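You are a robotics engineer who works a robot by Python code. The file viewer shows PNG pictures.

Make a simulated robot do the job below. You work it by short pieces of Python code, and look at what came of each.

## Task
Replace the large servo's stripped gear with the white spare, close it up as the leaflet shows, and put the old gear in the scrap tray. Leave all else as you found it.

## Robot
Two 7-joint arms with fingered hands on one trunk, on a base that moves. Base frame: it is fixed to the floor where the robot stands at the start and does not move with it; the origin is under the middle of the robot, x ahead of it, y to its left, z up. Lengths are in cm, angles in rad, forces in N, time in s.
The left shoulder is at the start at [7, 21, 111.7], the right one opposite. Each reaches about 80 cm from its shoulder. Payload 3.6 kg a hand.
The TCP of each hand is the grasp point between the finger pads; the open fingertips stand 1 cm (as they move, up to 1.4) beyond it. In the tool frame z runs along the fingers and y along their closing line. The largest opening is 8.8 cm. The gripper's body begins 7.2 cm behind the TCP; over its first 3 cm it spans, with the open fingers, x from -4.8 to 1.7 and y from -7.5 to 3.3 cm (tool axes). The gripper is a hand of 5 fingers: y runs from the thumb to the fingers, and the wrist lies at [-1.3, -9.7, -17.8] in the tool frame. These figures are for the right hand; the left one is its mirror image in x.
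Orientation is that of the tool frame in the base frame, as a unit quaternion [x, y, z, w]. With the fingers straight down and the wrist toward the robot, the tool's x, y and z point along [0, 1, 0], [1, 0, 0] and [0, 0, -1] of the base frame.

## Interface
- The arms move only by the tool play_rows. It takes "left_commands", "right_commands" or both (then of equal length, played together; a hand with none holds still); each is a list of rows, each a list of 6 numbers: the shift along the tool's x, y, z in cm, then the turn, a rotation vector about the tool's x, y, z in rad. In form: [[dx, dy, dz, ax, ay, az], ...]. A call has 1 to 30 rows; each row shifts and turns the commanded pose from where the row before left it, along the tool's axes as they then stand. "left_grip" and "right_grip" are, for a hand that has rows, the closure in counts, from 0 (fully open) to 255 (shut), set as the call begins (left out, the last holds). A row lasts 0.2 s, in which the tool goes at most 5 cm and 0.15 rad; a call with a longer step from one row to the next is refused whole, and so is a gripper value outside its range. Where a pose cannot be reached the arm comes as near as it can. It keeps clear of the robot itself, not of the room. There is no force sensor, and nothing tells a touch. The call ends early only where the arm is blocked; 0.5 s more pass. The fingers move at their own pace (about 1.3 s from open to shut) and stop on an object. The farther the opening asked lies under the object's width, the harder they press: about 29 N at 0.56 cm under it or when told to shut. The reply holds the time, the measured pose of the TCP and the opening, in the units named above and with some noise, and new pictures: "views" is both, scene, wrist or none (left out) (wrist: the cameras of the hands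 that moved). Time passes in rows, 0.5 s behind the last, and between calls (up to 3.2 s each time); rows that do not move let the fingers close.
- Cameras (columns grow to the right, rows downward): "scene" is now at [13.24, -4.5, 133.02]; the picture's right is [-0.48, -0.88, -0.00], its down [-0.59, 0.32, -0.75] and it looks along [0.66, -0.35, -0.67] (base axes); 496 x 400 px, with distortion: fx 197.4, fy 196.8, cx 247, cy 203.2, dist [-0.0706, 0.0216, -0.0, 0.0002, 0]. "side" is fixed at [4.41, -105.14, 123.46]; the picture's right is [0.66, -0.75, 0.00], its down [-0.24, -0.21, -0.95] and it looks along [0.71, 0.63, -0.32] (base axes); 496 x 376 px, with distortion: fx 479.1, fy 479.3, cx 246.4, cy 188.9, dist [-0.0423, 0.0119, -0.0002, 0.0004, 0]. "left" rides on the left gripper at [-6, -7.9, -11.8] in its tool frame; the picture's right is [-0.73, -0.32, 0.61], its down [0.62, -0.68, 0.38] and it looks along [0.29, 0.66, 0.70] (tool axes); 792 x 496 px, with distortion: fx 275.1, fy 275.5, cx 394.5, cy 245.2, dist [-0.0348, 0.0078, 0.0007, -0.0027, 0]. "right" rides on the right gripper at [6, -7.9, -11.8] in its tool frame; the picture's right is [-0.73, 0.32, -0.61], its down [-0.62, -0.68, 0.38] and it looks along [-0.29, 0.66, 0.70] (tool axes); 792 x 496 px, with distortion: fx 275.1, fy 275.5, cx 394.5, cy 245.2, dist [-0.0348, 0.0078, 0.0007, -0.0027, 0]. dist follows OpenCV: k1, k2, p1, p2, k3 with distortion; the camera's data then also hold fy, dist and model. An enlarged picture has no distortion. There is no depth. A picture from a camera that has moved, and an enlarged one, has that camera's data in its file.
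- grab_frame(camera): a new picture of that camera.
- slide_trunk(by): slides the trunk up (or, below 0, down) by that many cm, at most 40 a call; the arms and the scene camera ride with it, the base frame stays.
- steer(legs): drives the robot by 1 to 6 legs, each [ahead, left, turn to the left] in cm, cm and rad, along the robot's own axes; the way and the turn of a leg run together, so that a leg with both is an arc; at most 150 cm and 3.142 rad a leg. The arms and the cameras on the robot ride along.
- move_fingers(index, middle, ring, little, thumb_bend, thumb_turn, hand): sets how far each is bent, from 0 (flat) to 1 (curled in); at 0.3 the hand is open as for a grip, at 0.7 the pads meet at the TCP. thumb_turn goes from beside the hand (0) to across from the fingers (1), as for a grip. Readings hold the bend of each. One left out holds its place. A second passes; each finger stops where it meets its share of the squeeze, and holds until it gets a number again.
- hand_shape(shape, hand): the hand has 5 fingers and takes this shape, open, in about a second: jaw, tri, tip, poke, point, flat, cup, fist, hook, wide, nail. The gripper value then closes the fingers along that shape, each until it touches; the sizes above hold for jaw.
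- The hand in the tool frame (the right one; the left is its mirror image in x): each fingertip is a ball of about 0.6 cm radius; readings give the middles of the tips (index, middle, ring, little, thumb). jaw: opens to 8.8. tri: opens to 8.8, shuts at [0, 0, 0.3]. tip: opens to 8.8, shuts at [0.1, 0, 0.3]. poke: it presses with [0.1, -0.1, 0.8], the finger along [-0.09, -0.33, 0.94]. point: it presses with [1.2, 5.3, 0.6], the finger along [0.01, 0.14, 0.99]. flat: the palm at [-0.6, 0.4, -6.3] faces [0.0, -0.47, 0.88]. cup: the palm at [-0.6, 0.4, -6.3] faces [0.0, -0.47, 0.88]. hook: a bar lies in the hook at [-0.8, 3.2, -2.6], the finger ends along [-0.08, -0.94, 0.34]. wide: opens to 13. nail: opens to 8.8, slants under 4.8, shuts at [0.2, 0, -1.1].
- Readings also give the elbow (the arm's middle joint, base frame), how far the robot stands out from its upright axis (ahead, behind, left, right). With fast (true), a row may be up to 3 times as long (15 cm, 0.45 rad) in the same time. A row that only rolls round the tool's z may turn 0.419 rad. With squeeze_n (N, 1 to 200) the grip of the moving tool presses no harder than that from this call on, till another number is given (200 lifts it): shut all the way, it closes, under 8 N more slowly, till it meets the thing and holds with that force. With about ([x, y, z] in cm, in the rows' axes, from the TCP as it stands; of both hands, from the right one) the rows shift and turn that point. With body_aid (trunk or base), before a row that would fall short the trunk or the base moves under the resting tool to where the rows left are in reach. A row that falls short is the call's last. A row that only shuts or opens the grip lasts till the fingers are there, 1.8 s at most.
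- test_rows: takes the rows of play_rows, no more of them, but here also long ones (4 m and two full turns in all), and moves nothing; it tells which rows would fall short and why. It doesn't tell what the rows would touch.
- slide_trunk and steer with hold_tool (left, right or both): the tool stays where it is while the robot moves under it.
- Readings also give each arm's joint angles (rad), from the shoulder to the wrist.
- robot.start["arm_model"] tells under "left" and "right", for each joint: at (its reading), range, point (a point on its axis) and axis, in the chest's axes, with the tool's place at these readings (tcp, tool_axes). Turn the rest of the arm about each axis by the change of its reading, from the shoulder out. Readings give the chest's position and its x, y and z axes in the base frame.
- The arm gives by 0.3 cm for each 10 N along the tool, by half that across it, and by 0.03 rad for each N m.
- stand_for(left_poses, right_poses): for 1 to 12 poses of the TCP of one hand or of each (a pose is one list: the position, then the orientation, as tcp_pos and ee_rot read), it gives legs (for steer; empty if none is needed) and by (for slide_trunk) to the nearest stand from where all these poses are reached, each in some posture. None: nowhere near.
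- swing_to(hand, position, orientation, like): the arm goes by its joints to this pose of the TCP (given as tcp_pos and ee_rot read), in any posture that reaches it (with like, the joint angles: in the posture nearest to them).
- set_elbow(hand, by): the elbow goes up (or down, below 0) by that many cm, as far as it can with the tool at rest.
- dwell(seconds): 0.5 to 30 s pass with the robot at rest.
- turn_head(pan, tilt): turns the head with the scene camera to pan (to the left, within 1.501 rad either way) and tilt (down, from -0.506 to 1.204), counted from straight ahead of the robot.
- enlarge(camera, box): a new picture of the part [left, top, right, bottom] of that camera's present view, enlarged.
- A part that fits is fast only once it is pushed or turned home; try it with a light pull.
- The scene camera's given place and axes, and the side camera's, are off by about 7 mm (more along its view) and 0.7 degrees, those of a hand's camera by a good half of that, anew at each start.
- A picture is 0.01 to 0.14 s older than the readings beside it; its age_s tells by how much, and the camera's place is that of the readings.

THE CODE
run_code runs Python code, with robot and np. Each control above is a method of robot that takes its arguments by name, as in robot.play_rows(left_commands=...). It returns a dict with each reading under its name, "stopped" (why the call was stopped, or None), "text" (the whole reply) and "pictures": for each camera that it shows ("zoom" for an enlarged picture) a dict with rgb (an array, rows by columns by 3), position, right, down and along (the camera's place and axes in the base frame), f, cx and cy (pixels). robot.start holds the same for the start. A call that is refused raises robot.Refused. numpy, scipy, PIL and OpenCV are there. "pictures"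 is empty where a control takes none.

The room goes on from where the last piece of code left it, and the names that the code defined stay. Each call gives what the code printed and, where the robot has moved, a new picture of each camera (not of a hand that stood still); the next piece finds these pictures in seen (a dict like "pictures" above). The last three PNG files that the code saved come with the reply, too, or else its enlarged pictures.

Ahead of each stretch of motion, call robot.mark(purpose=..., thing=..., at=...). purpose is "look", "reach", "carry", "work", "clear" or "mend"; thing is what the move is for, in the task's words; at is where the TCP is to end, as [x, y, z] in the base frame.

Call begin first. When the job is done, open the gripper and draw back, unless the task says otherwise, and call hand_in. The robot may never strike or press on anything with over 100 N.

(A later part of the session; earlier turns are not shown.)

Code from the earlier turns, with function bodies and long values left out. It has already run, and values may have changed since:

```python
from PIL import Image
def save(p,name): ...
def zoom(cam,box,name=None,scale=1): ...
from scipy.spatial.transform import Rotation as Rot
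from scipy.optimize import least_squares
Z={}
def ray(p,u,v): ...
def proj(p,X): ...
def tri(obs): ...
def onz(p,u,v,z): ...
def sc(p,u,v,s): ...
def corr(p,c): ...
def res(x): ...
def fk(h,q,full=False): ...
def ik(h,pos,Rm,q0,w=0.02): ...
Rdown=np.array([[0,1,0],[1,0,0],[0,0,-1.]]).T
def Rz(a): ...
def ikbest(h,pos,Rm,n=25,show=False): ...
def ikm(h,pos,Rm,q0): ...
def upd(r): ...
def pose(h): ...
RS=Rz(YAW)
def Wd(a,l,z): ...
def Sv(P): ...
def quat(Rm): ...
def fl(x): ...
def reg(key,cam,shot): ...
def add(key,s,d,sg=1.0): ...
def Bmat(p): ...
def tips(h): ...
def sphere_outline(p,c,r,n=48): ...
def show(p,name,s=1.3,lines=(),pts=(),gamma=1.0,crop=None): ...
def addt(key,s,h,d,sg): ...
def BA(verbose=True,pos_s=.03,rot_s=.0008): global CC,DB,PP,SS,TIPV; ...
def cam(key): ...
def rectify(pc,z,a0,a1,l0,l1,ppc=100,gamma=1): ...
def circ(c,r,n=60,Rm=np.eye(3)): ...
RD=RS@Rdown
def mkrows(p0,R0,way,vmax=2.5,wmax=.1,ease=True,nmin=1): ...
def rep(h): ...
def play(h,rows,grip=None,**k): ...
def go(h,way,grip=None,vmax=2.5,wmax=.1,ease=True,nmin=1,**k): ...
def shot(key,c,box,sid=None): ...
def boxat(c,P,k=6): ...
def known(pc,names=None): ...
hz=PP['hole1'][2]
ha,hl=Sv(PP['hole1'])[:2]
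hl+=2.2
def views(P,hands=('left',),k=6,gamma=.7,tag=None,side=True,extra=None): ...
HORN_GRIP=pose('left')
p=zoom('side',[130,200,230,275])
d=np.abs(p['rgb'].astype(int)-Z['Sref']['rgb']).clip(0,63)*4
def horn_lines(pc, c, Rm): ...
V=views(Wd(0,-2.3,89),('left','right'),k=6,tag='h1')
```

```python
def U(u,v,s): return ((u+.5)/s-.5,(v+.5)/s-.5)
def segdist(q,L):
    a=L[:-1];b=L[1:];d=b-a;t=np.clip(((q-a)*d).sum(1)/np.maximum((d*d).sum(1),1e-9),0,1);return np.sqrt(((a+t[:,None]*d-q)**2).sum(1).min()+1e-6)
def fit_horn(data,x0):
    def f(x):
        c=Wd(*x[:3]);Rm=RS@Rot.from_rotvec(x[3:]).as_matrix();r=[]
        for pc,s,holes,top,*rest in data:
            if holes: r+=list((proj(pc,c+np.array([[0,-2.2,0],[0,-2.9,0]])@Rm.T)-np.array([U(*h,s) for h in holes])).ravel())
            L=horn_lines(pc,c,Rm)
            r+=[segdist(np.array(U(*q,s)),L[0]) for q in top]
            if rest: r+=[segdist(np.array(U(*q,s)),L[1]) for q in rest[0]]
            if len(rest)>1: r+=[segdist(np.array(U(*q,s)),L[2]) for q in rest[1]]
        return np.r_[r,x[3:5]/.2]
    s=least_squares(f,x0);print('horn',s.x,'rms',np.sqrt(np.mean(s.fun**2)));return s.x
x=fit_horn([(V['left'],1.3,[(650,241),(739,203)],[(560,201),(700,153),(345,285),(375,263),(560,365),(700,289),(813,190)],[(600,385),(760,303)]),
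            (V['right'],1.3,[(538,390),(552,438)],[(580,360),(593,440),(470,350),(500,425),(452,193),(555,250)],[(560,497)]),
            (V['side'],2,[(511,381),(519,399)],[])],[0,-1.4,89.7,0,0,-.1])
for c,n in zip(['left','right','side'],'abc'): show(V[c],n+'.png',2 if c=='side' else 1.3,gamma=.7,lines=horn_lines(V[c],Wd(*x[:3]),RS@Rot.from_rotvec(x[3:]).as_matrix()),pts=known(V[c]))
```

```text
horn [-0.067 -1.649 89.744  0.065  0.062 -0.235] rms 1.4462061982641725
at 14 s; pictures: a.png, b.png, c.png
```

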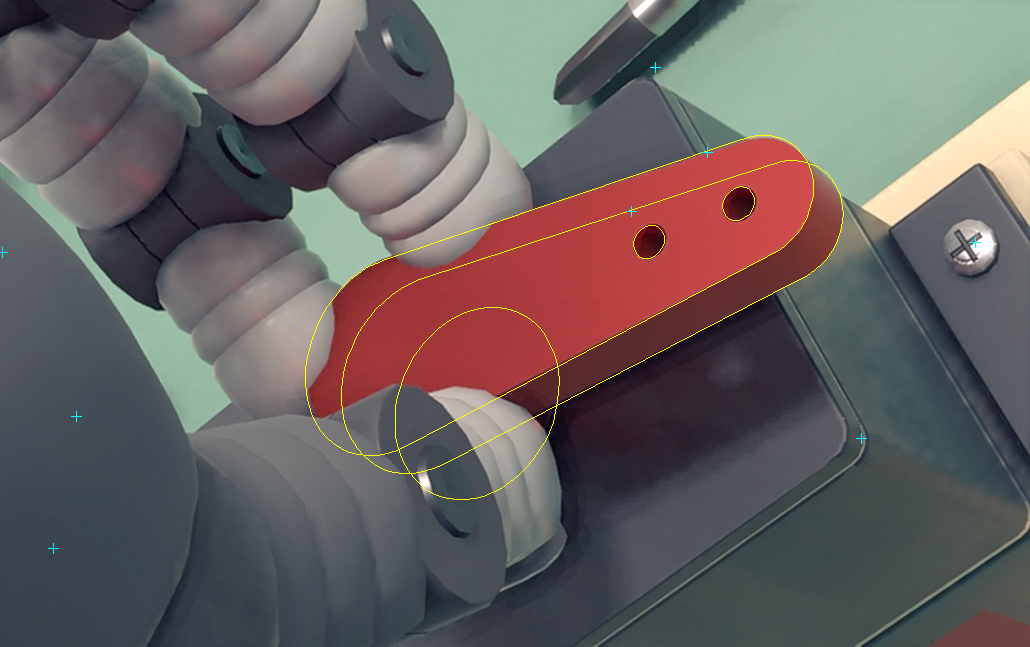

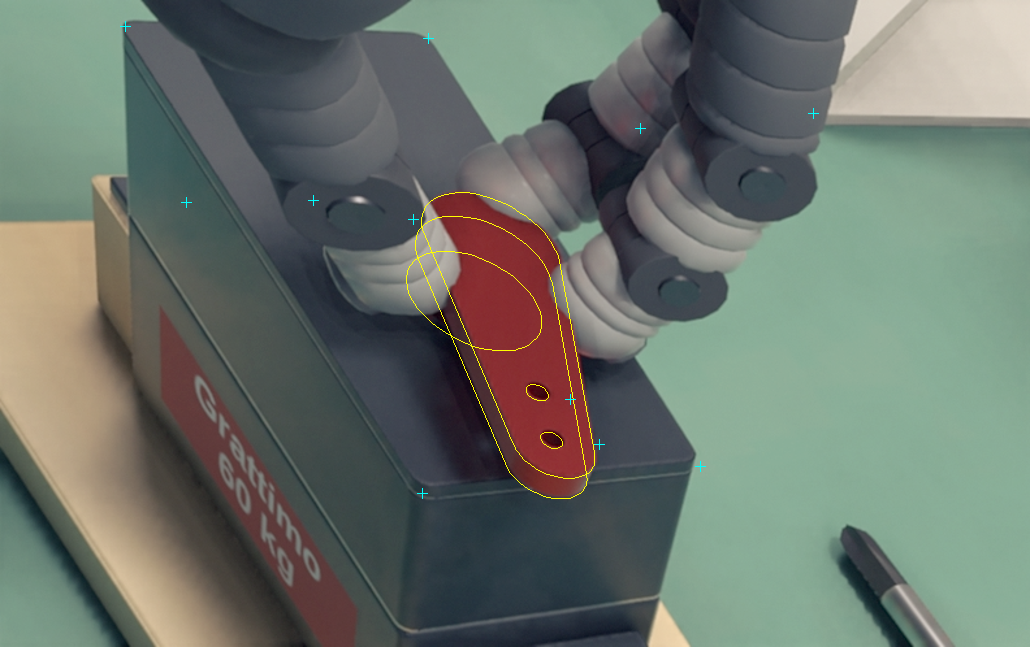

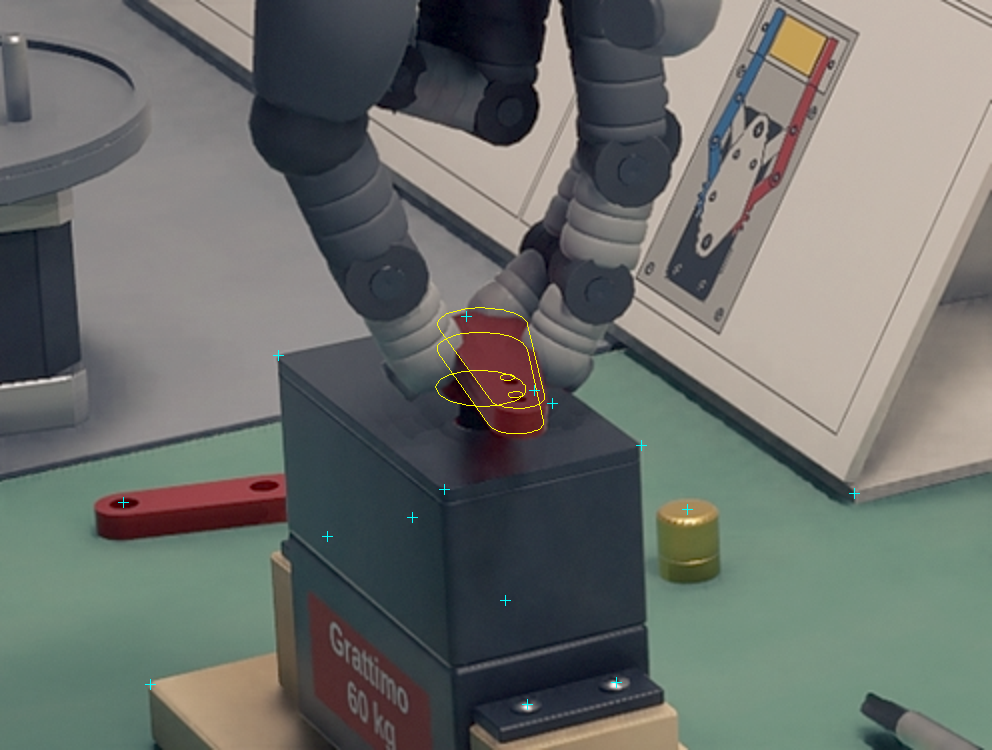

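```python
HB=boxat('left',Wd(0,-2.3,89),6)
a0=zoom('left',HB)
robot.mark(purpose='work',thing="large servo's horn",at=fl(HORN_GRIP[0]+[0,0,1.7]))
r=play('left',[[0,0,0,0,0,0],[.03,0,-.1,0,0,0],[.03,0,-.15,0,0,0],[0,0,-.25,0,0,0],[0,0,-.35,0,0,0],[0,0,-.35,0,0,0]],grip=255,squeeze_n=9)
a1=zoom('left',HB);show(a1,'a.png',gamma=.7)
pc=shot('h2r','right',boxat('right',Wd(0,-2,89.5)));show(pc,'b.png',gamma=.7)
pc=shot('h2s','side',boxat('side',Wd(0,-2,89)));show(pc,'c.png',2,gamma=.7)
```

```text
left t 16.0 tcp [-0.132 -1.633 90.84 ] rot [ 0.003 -0.002 -0.006] w 0.85 q [1.901, 0.115, -2.028, 1.733, 1.14, -1.161, 1.777]
   tips [[-0.66, 1.03, 0.48], [0.85, 0.89, 0.33], [2.12, -0.43, -5.41], [3.05, -0.46, -5.9], [-0.01, -1.1, 0.2]] [0.66, 0.67, 1.0, 1.0, 0.66, 1.0]
   tipsS [[0.9, -2.3, 90.36], [0.76, -0.79, 90.51], [-1.23, -1.64, 90.64]]
at 16 s; pictures: scene, left, side, a.png, b.png, c.png
```

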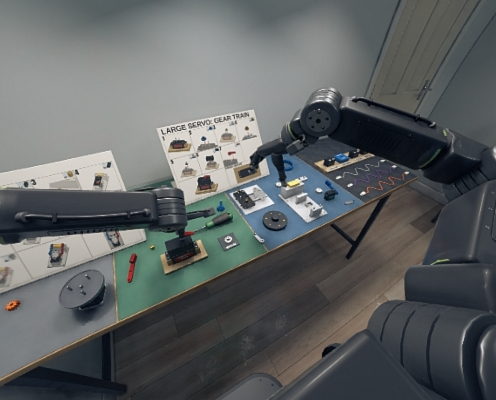

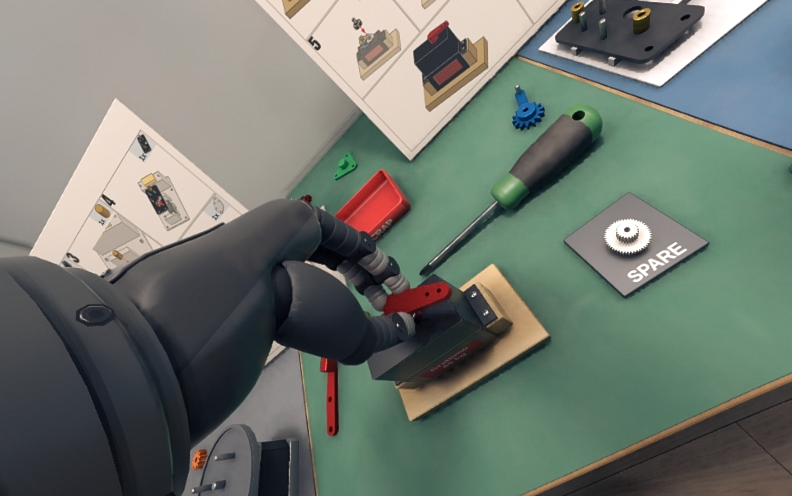

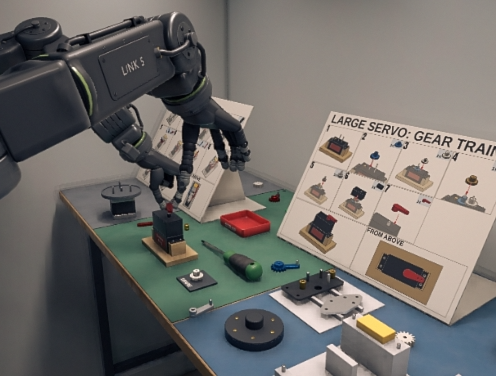

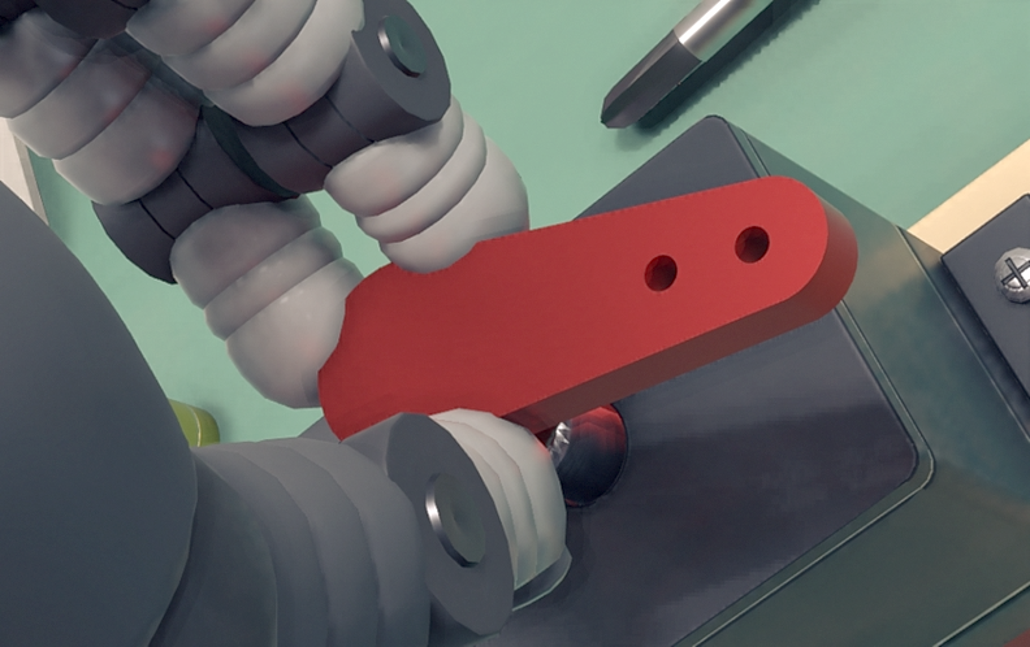

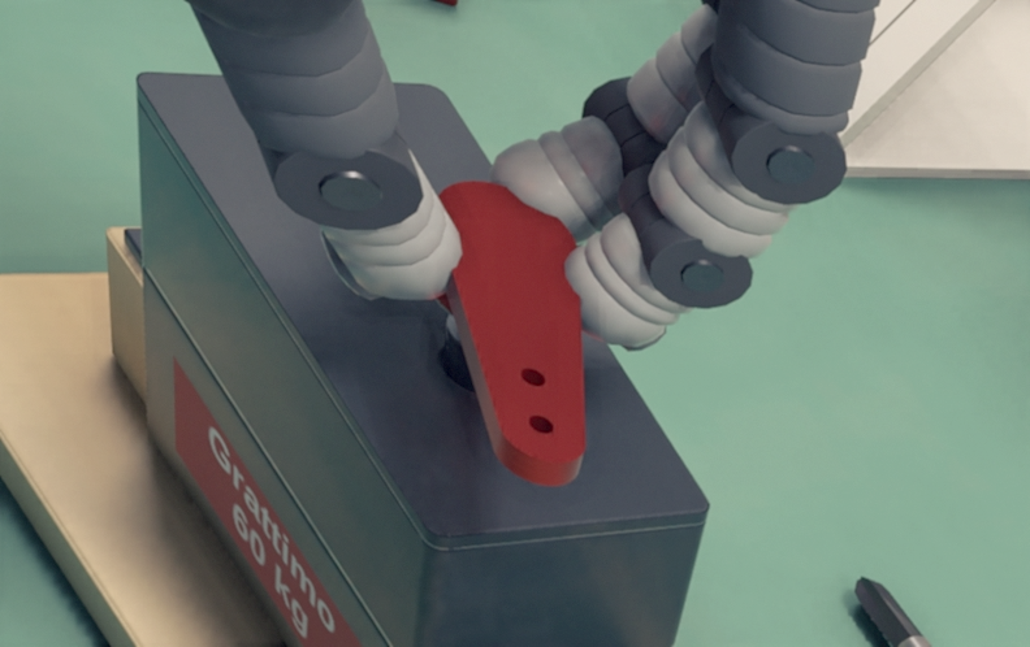

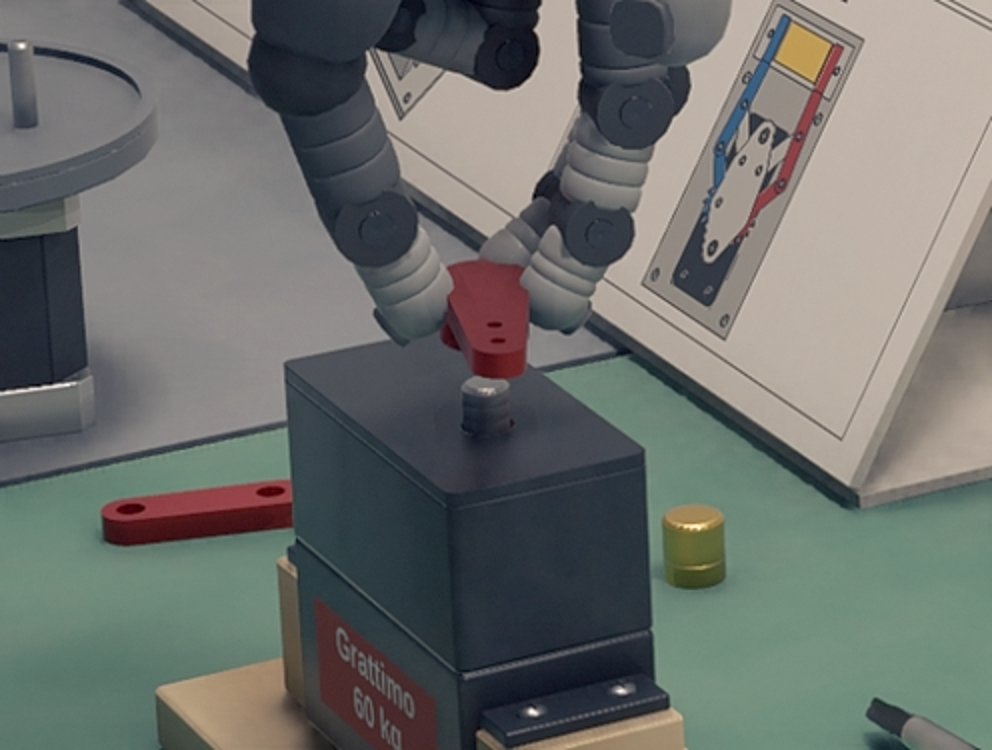

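```python
RL=RS@Rz(-1.07)@Rdown
ca,cl=Sv(np.mean([PP[k] for k in('cov_FL','cov_BL','cov_FR','cov_BR')],0))[:2];print(ca,cl)
def pad2(a,b):
    n=max(len(a),len(b));return a+[[0]*6]*(n-len(a)),[[0]*6]*(n-len(b))+b
pl,Rl=pose('left')
rl=mkrows(pl,Rl,[(Wd(0,0,92.5),RS@Rz(-.05)@Rdown),(Wd(1,11,92),RS@Rz(-.75)@Rdown),(Wd(1.5,16,86),RL)],vmax=2.2,wmax=.09)
rr=mkrows(*pose('right'),[(Wd(ca-.5,cl-3,95),RD),(Wd(ca,cl,91),RD)],vmax=2.5)
rl,rr=pad2(rl+[[0]*6]*3,rr);print(len(rl))
t=robot.test_rows(left_commands=rl,right_commands=rr);print(t['text'])
```

```text
-0.07160083257788868 -0.32735094155980954
20
every row is in reach
left fingertips at the last pose, as now bent (base frame): [[65.9, -18.3, 85.7], [67.4, -17.9, 85.8], [68.3, -16.3, 91.6], [69.3, -16.0, 92.0], [66.1, -16.1, 85.9]]
right fingertips at the last pose, as now bent (base frame): [[65.4, -33.4, 90.8], [65.1, -34.8, 90.7], [64.7, -36.1, 91.0], [64.2, -37.3, 92.6], [55.7, -31.3, 90.9]]
at 16 s; pictures: scene, side
```

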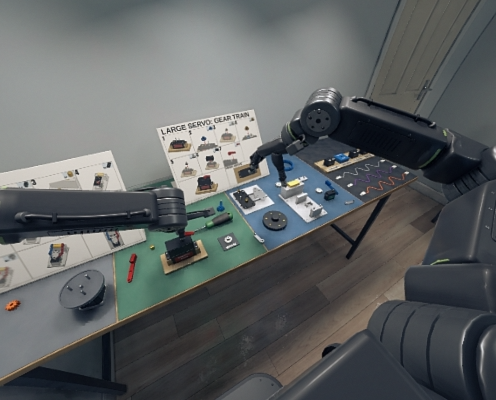

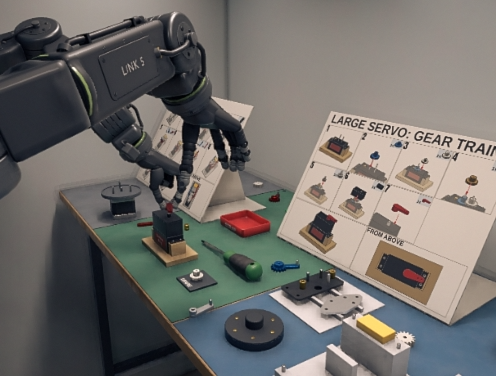

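```python
robot.mark(purpose='reach',thing="large servo's cover",at=fl(Wd(ca,cl,91)))
r=upd(robot.hand_shape(shape='tri',hand='right'))
r=upd(robot.play_rows(left_commands=rl,right_commands=rr,right_grip=100));rep('left');rep('right')
a2=zoom('left',HB);show(a2,'a.png',gamma=.7)
T=tips('right')
pc=shot('R5','right',boxat('right',Wd(0,0,86.5),3));show(pc,'b.png',pts=known(pc),lines=[sphere_outline(pc,t,.6) for t in T[[0,1,4]]],gamma=.7)
pc=shot('L5','left',boxat('left',Wd(0,0,86.5),5));show(pc,'c.png',pts=known(pc),lines=[sphere_outline(pc,t,.6) for t in T[[0,1,4]]],gamma=.7)
```

```text
left t 22.4 tcp [ 1.506 15.927 85.9  ] rot [-0.     0.003 -1.074] w 0.84 q [1.749, 0.766, -2.059, 1.719, 1.84, -0.564, -0.297]
   tips [[-0.76, 0.99, 0.28], [0.74, 0.88, 0.24], [2.12, -0.43, -5.41], [3.05, -0.46, -5.9], [-0.01, -1.11, 0.31]] [0.67, 0.67, 1.0, 1.0, 0.66, 1.0]
   tipsS [[1.31, 14.7, 85.62], [2.58, 15.51, 85.66], [0.97, 16.9, 85.59]]
right t 22.4 tcp [-0.1  -0.39 90.92] rot [-0.005  0.006  0.004] w 5.47 q [1.852, 0.471, -1.981, 1.958, 1.019, -1.203, 1.66]
   tips [[0.69, 3.28, 0.38], [-0.62, 3.29, 0.35], [-2.12, -0.54, -4.62], [-3.06, -0.7, -5.19], [0.0, -3.3, 0.34]] [0.45, 0.46, 0.95, 0.96, 0.45, 0.99]
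   tipsS [[3.17, 0.31, 90.52], [3.19, -1.0, 90.55], [-3.4, -0.41, 90.6]]
at 22 s; pictures: scene, right, left, side, a.png, b.png, c.png
```

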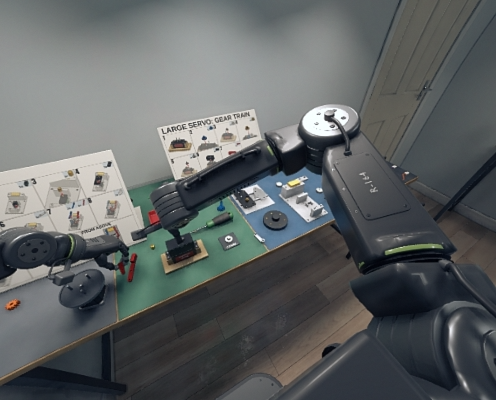

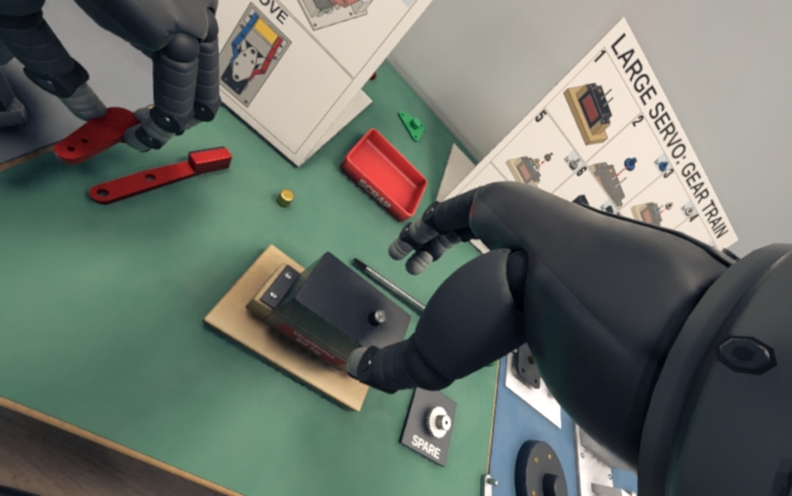

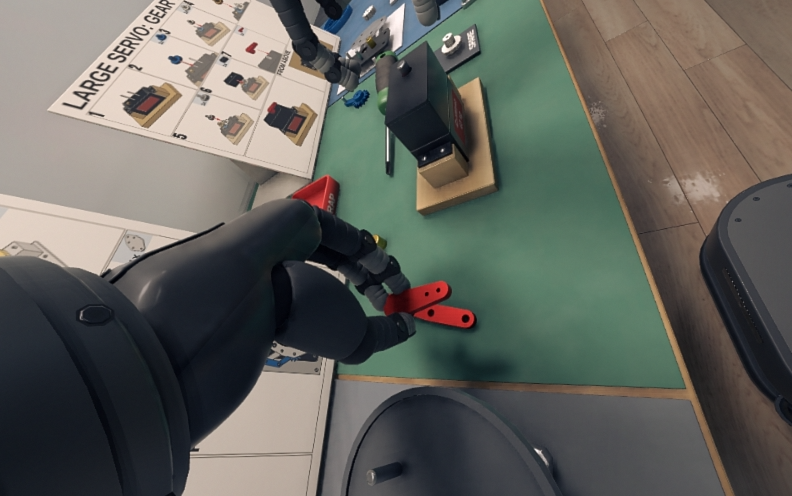

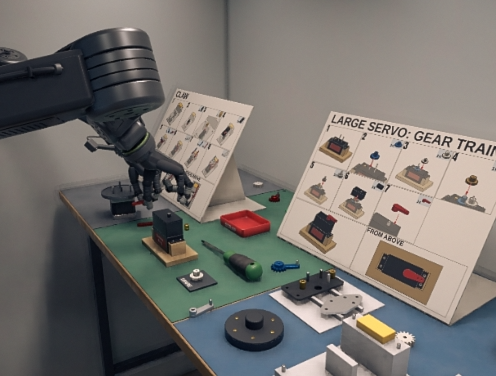

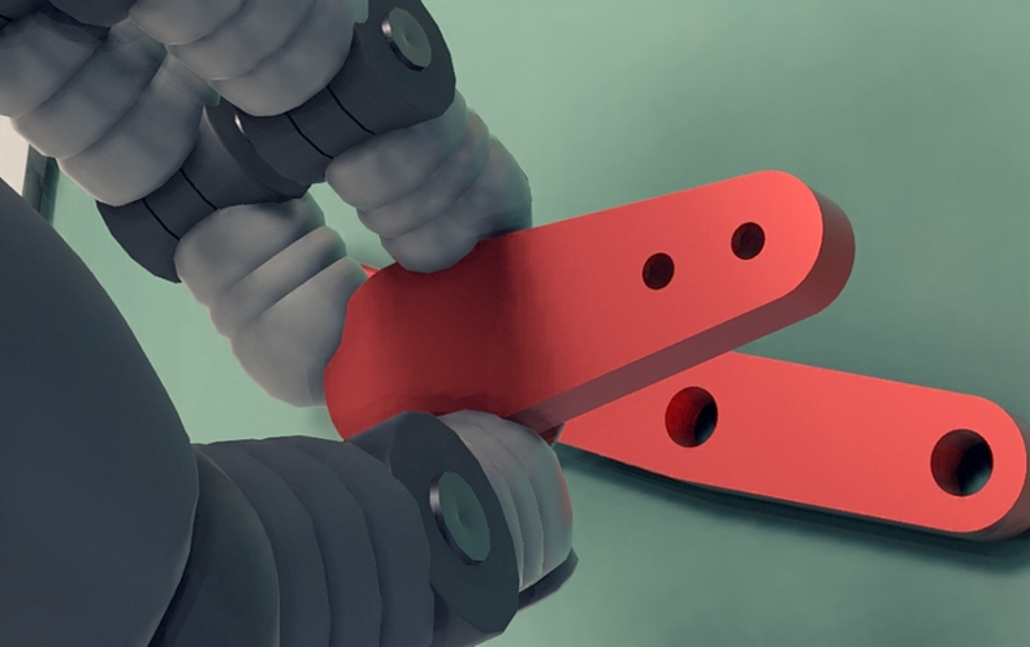

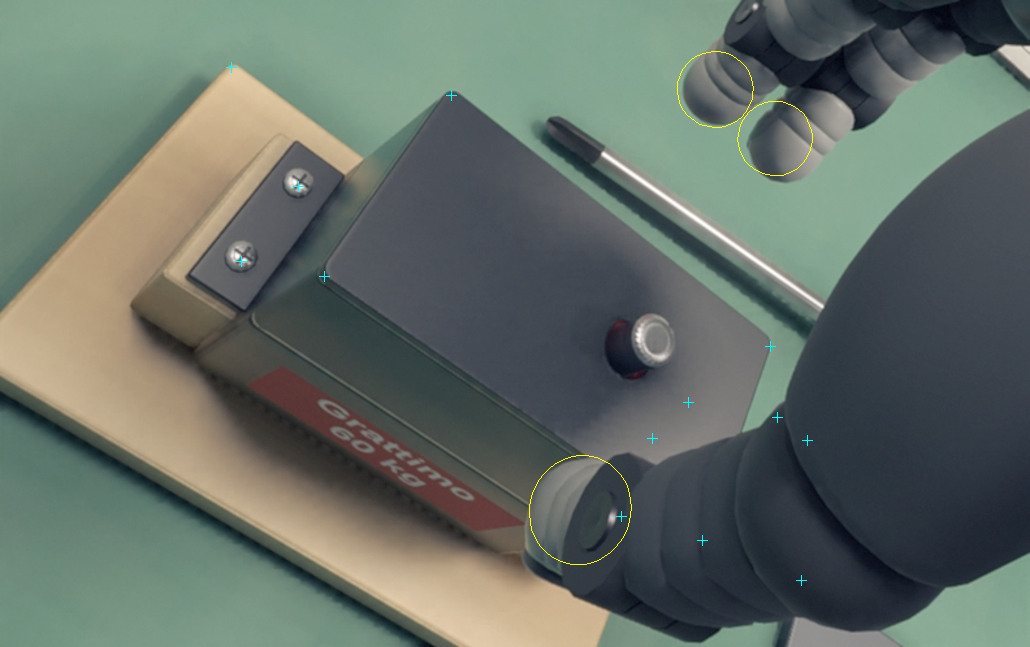

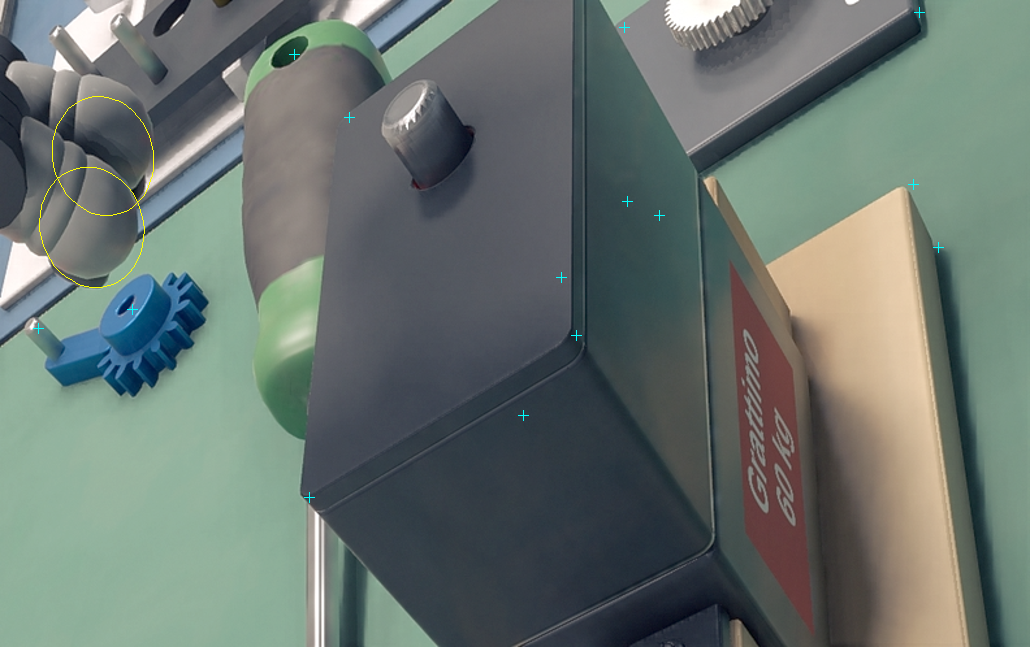

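```python
add('R5',1.3,{'scrFL':(241,256),'scrBL':(298,183),'brd_BL':(232,64),'cov_FL':(323,274),'cov_BL':(452,89),'cov_BR':(772,341),'shaft':(654,340)})
add('L5',1.3,{'sdhole':(289,51),'bluehole':(126,305),'bluepin':(35,322),'cov_BL':(300,495),'cov_FL':(572,337),'brd_FR':(904,186),'shaft':(408,102)})
pc=shot('L5b','left',[400,95,532,215],'L5');show(pc,'a.png',pts=known(pc),gamma=.7)
pc=shot('R5b','right',[70,110,400,320],'R5');show(pc,'b.png',pts=known(pc),gamma=.7)
pc=shot('S5','side',boxat('side',Wd(0,-1,88)));show(pc,'c.png',2,pts=known(pc),lines=[sphere_outline(pc,t,.6) for t in T[[0,1,4]]],gamma=.7)
```

```text
at 22 s; pictures: a.png, b.png, c.png
```

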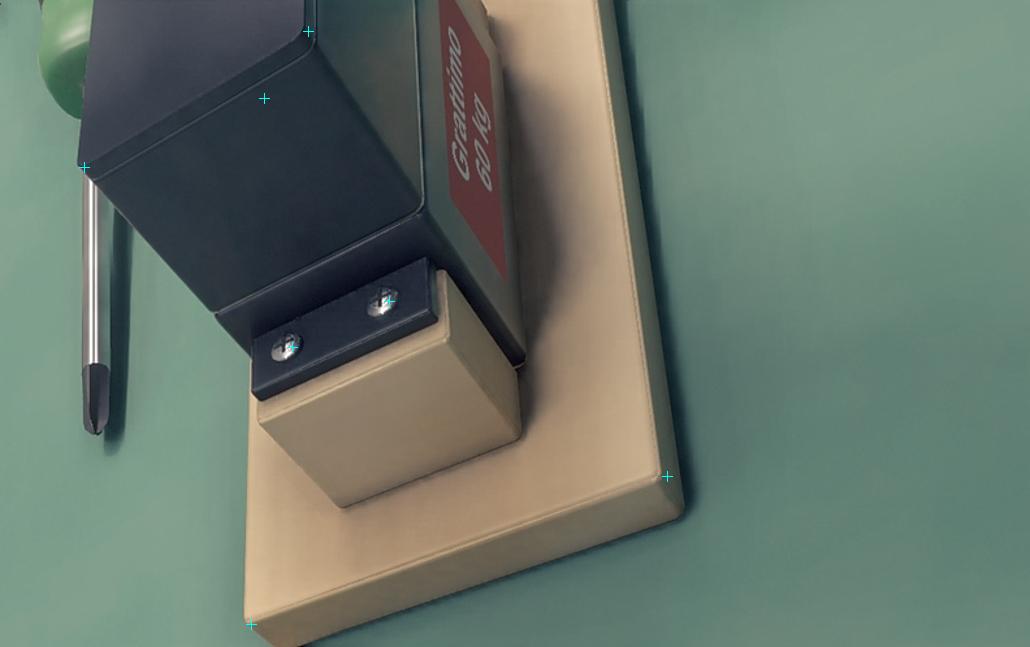

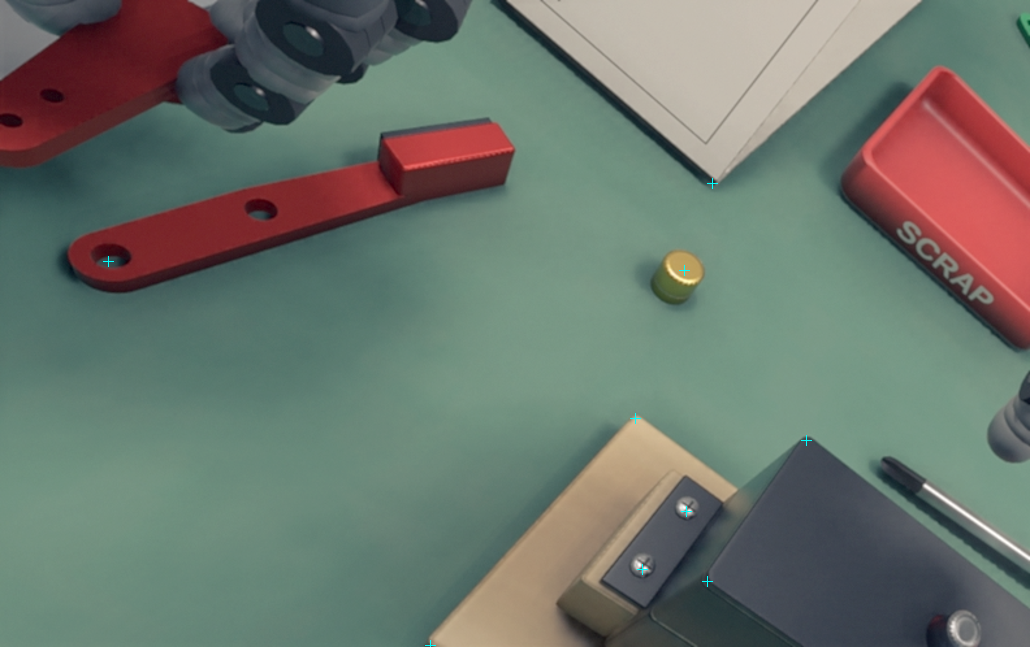

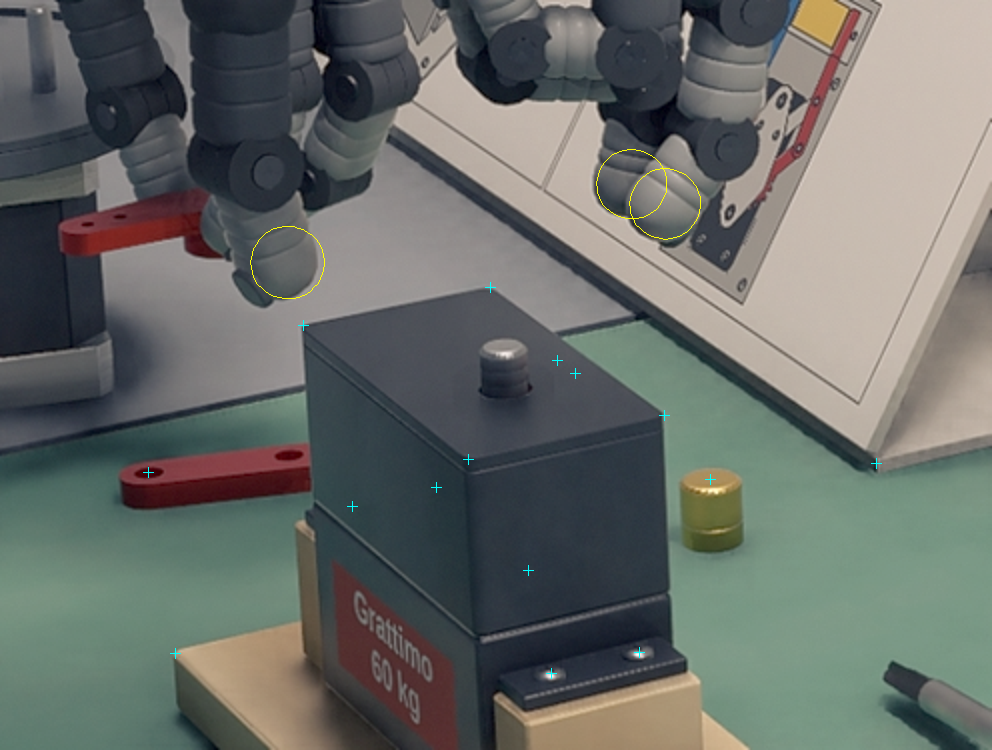

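```python
add('L5b',1.3,{'scrFL':(383,301),'scrBL':(286,346),'brd_FL':(661,476),'brd_BL':(244,622),'seamFL':(424,211),'seamBL':(213,314)})
add('R5b',1.3,{'redhole':(111,255),'brass':(684,267),'brd_FL':(428,645)})
add('R5',1.3,{'seamFL':(249,319)},2)
add('S5',2,{'shaft':(503,346),'seamFL':(311,504),'seamFR':(476,640),'seamBR':(670,592)})
add('R4',1.3,{'seamFR':(471,554),'seamBR':(646,532)},2)
BA(False,pos_s=.07,rot_s=.0025)
for k in PP:
    if k[:3] in('cov','scr','sea','sha','spa','hol'): print(k,Sv(PP[k]))
ca,cl,cz=Sv(np.mean([PP[k] for k in('cov_FL','cov_BL','cov_FR','cov_BR')],0))
for k in ['R5','L5']:
    B=Bmat(Z[k]);print(k,B@SS[k][:3]@RS,B@SS[k][3:]@RS*1000)
robot.mark(purpose='reach',thing="large servo's cover",at=fl(Wd(ca,cl,cz-.8)))
r=go('right',[(Wd(ca,cl,cz-.8),RD)],vmax=1.4)
r=play('right',[[0]*6],grip=255,squeeze_n=18)
COVER_GRIP=pose('right')
V=views(Wd(0,0,86.5),('right','left'),k=4,tag='cg')
```

```text
rms 0.5498757377854917 drive [-0.019 -0.019 -0.   ] tips [[0.05, -0.0, 0.04], [-0.06, -0.04, 0.01], [0.01, 0.05, -0.06], [-0.01, 0.01, -0.02], [-0.0, -0.13, 0.01]]
left [ 0.345 -0.393 -0.346] [ 1.336  4.08  -0.073] +- [0.066 0.065 0.088] [2.007 2.259 1.893]
right [-0.11   0.015  0.787] [-5.28  -2.787 -7.251] +- [0.072 0.072 0.087] [2.454 2.179 1.969]
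scene [0.594 0.139 0.481] [ 0.142  3.734 -1.829] +- [0.191 0.192 0.158] [3.162 3.344 2.791]
side [-0.234 -0.204  0.094] [ 6.136 -6.413 -5.598] +- [0.158 0.157 0.247] [3.078 3.061 3.303]
  out redhole R3b [ 3.16  -0.922]
  out claw_c L4 [-0.961 -2.915]
cov_FL [-1.812  3.239 87.952]
cov_BL [ 1.727  3.242 87.972]
cov_FR [-1.819 -3.924 87.957]
cov_BR [ 1.724 -3.922 87.968]
hole1 [-0.033 -3.646 89.237]
hole2 [-0.031 -4.349 89.23 ]
scrFR [-0.804 -4.55  84.115]
scrBR [ 0.803 -4.531 84.118]
scrFL [-0.852  3.903 84.111]
spare [ -0.955 -14.838  82.232]
scrBL [ 0.76   3.91  84.116]
shaft [-0.047 -1.391 88.739]
seamFL [-1.81   3.24  84.668]
seamFR [-1.802 -3.843 84.705]
seamBR [ 1.686 -3.948 84.796]
R5 [-0.02  -0.032 -0.016] [-0.384  0.475  0.184]
L5 [-0.022  0.016 -0.   ] [0.831 1.973 0.704]
right t 23.6 tcp [-0.087 -0.325 87.23 ] rot [ 0.002 -0.001 -0.006] w 5.47 q [1.777, 0.449, -2.026, 1.939, 0.909, -1.178, 1.733]
   tips [[0.69, 3.28, 0.38], [-0.62, 3.29, 0.35], [-2.12, -0.54, -4.62], [-3.06, -0.7, -5.19], [0.0, -3.3, 0.34]] [0.45, 0.46, 0.95, 0.96, 0.45, 0.99]
   tipsS [[3.2, 0.35, 86.86], [3.2, -0.96, 86.88], [-3.39, -0.31, 86.89]]
right t 25.7 tcp [-0.051 -0.304 87.21 ] rot [ 0.    -0.003 -0.006] w 2.89 q [1.775, 0.447, -2.026, 1.939, 0.908, -1.178, 1.735]
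   tips [[0.75, 2.1, 0.34], [-0.8, 2.19, 0.3], [-2.04, -0.57, -5.09], [-3.0, -0.74, -5.64], [0.0, -2.16, 0.17]] [0.56, 0.56, 0.99, 1.0, 0.56, 1.0]
   tipsS [[2.05, 0.43, 86.88], [2.13, -1.12, 86.92], [-2.21, -0.29, 87.03]]
at 26 s; pictures: scene, right, side, a.png, b.png, c.png
```

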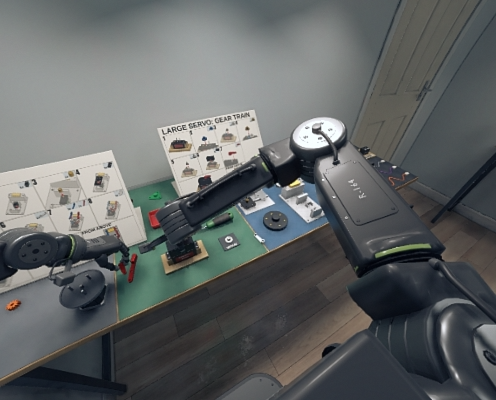

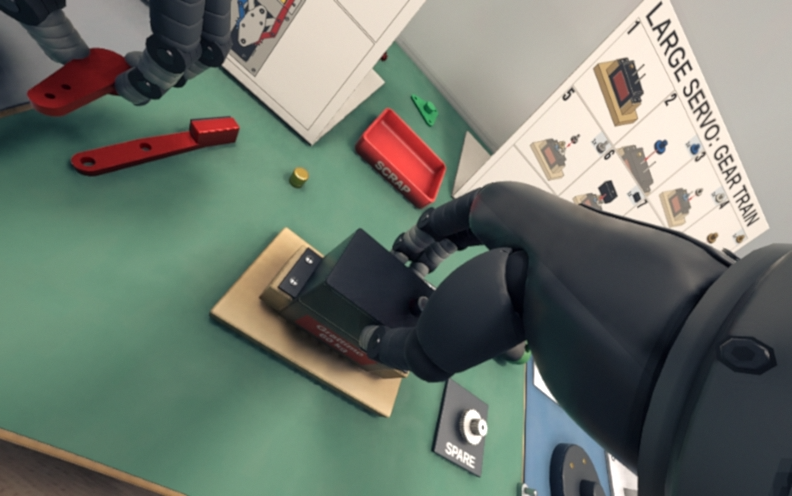

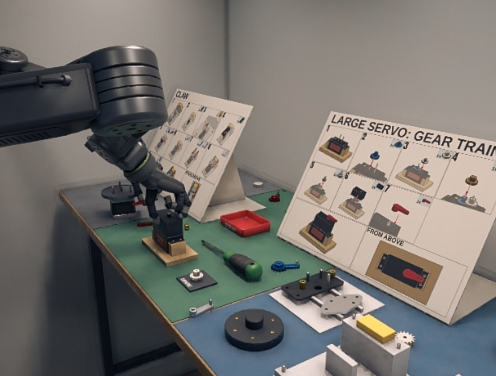

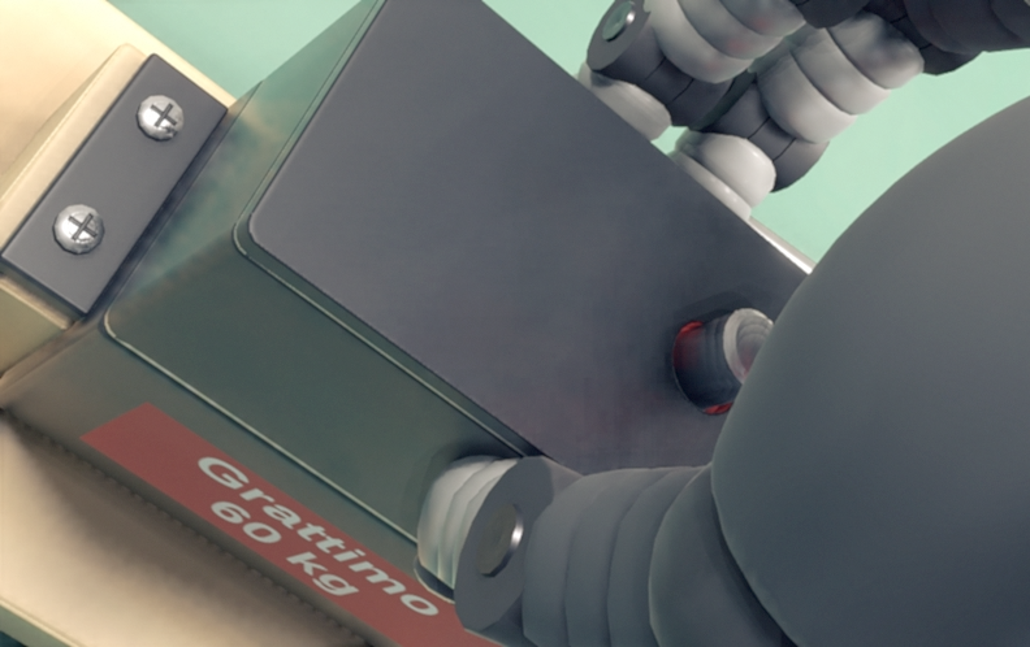

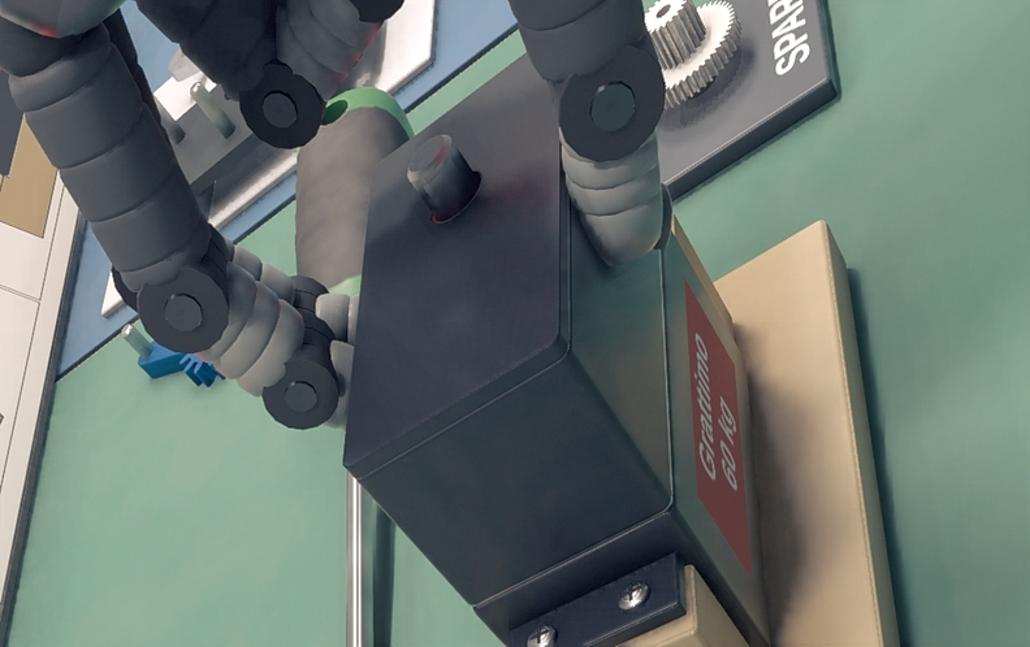

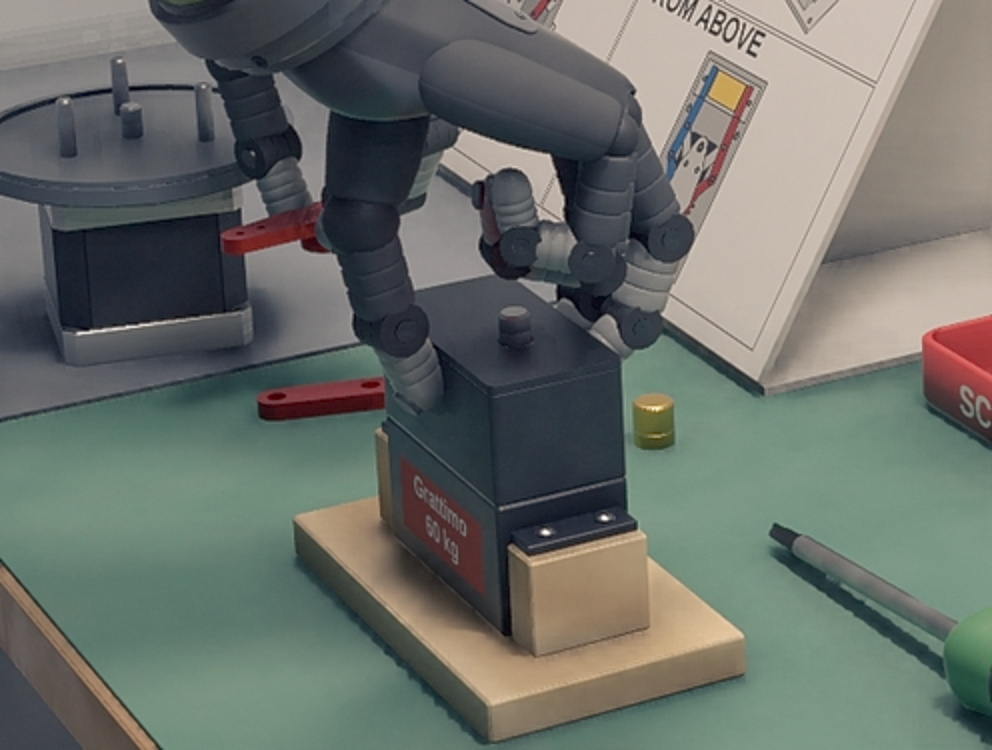

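```python
SB=[130,190,213,252]
Z['Scl']=zoom('side',SB);reg('Scl','side','S')
robot.mark(purpose='work',thing="large servo's cover",at=fl(COVER_GRIP[0]+[0,0,.8]))
r=play('right',[[0,0,-.15,0,0,0]]*2+[[0,0,-.25,0,0,0]]*2)
V=views(Wd(0,0,86.5),('right','left'),k=4,tag='c1')
```

```text
right t 27.0 tcp [ 0.078 -0.207 88.08 ] rot [ 0.002 -0.001 -0.004] w 2.82 q [1.789, 0.449, -2.014, 1.939, 0.93, -1.185, 1.719]
   tips [[0.75, 2.1, 0.34], [-0.79, 2.09, 0.35], [-2.12, -0.38, -5.48], [-3.12, -0.51, -5.89], [-0.01, -2.15, 0.27]] [0.56, 0.57, 1.0, 1.0, 0.56, 1.0]
   tipsS [[2.18, 0.53, 87.74], [2.16, -1.01, 87.73], [-2.07, -0.21, 87.81]]
at 27 s; pictures: scene, right, side, a.png, b.png, c.png
```

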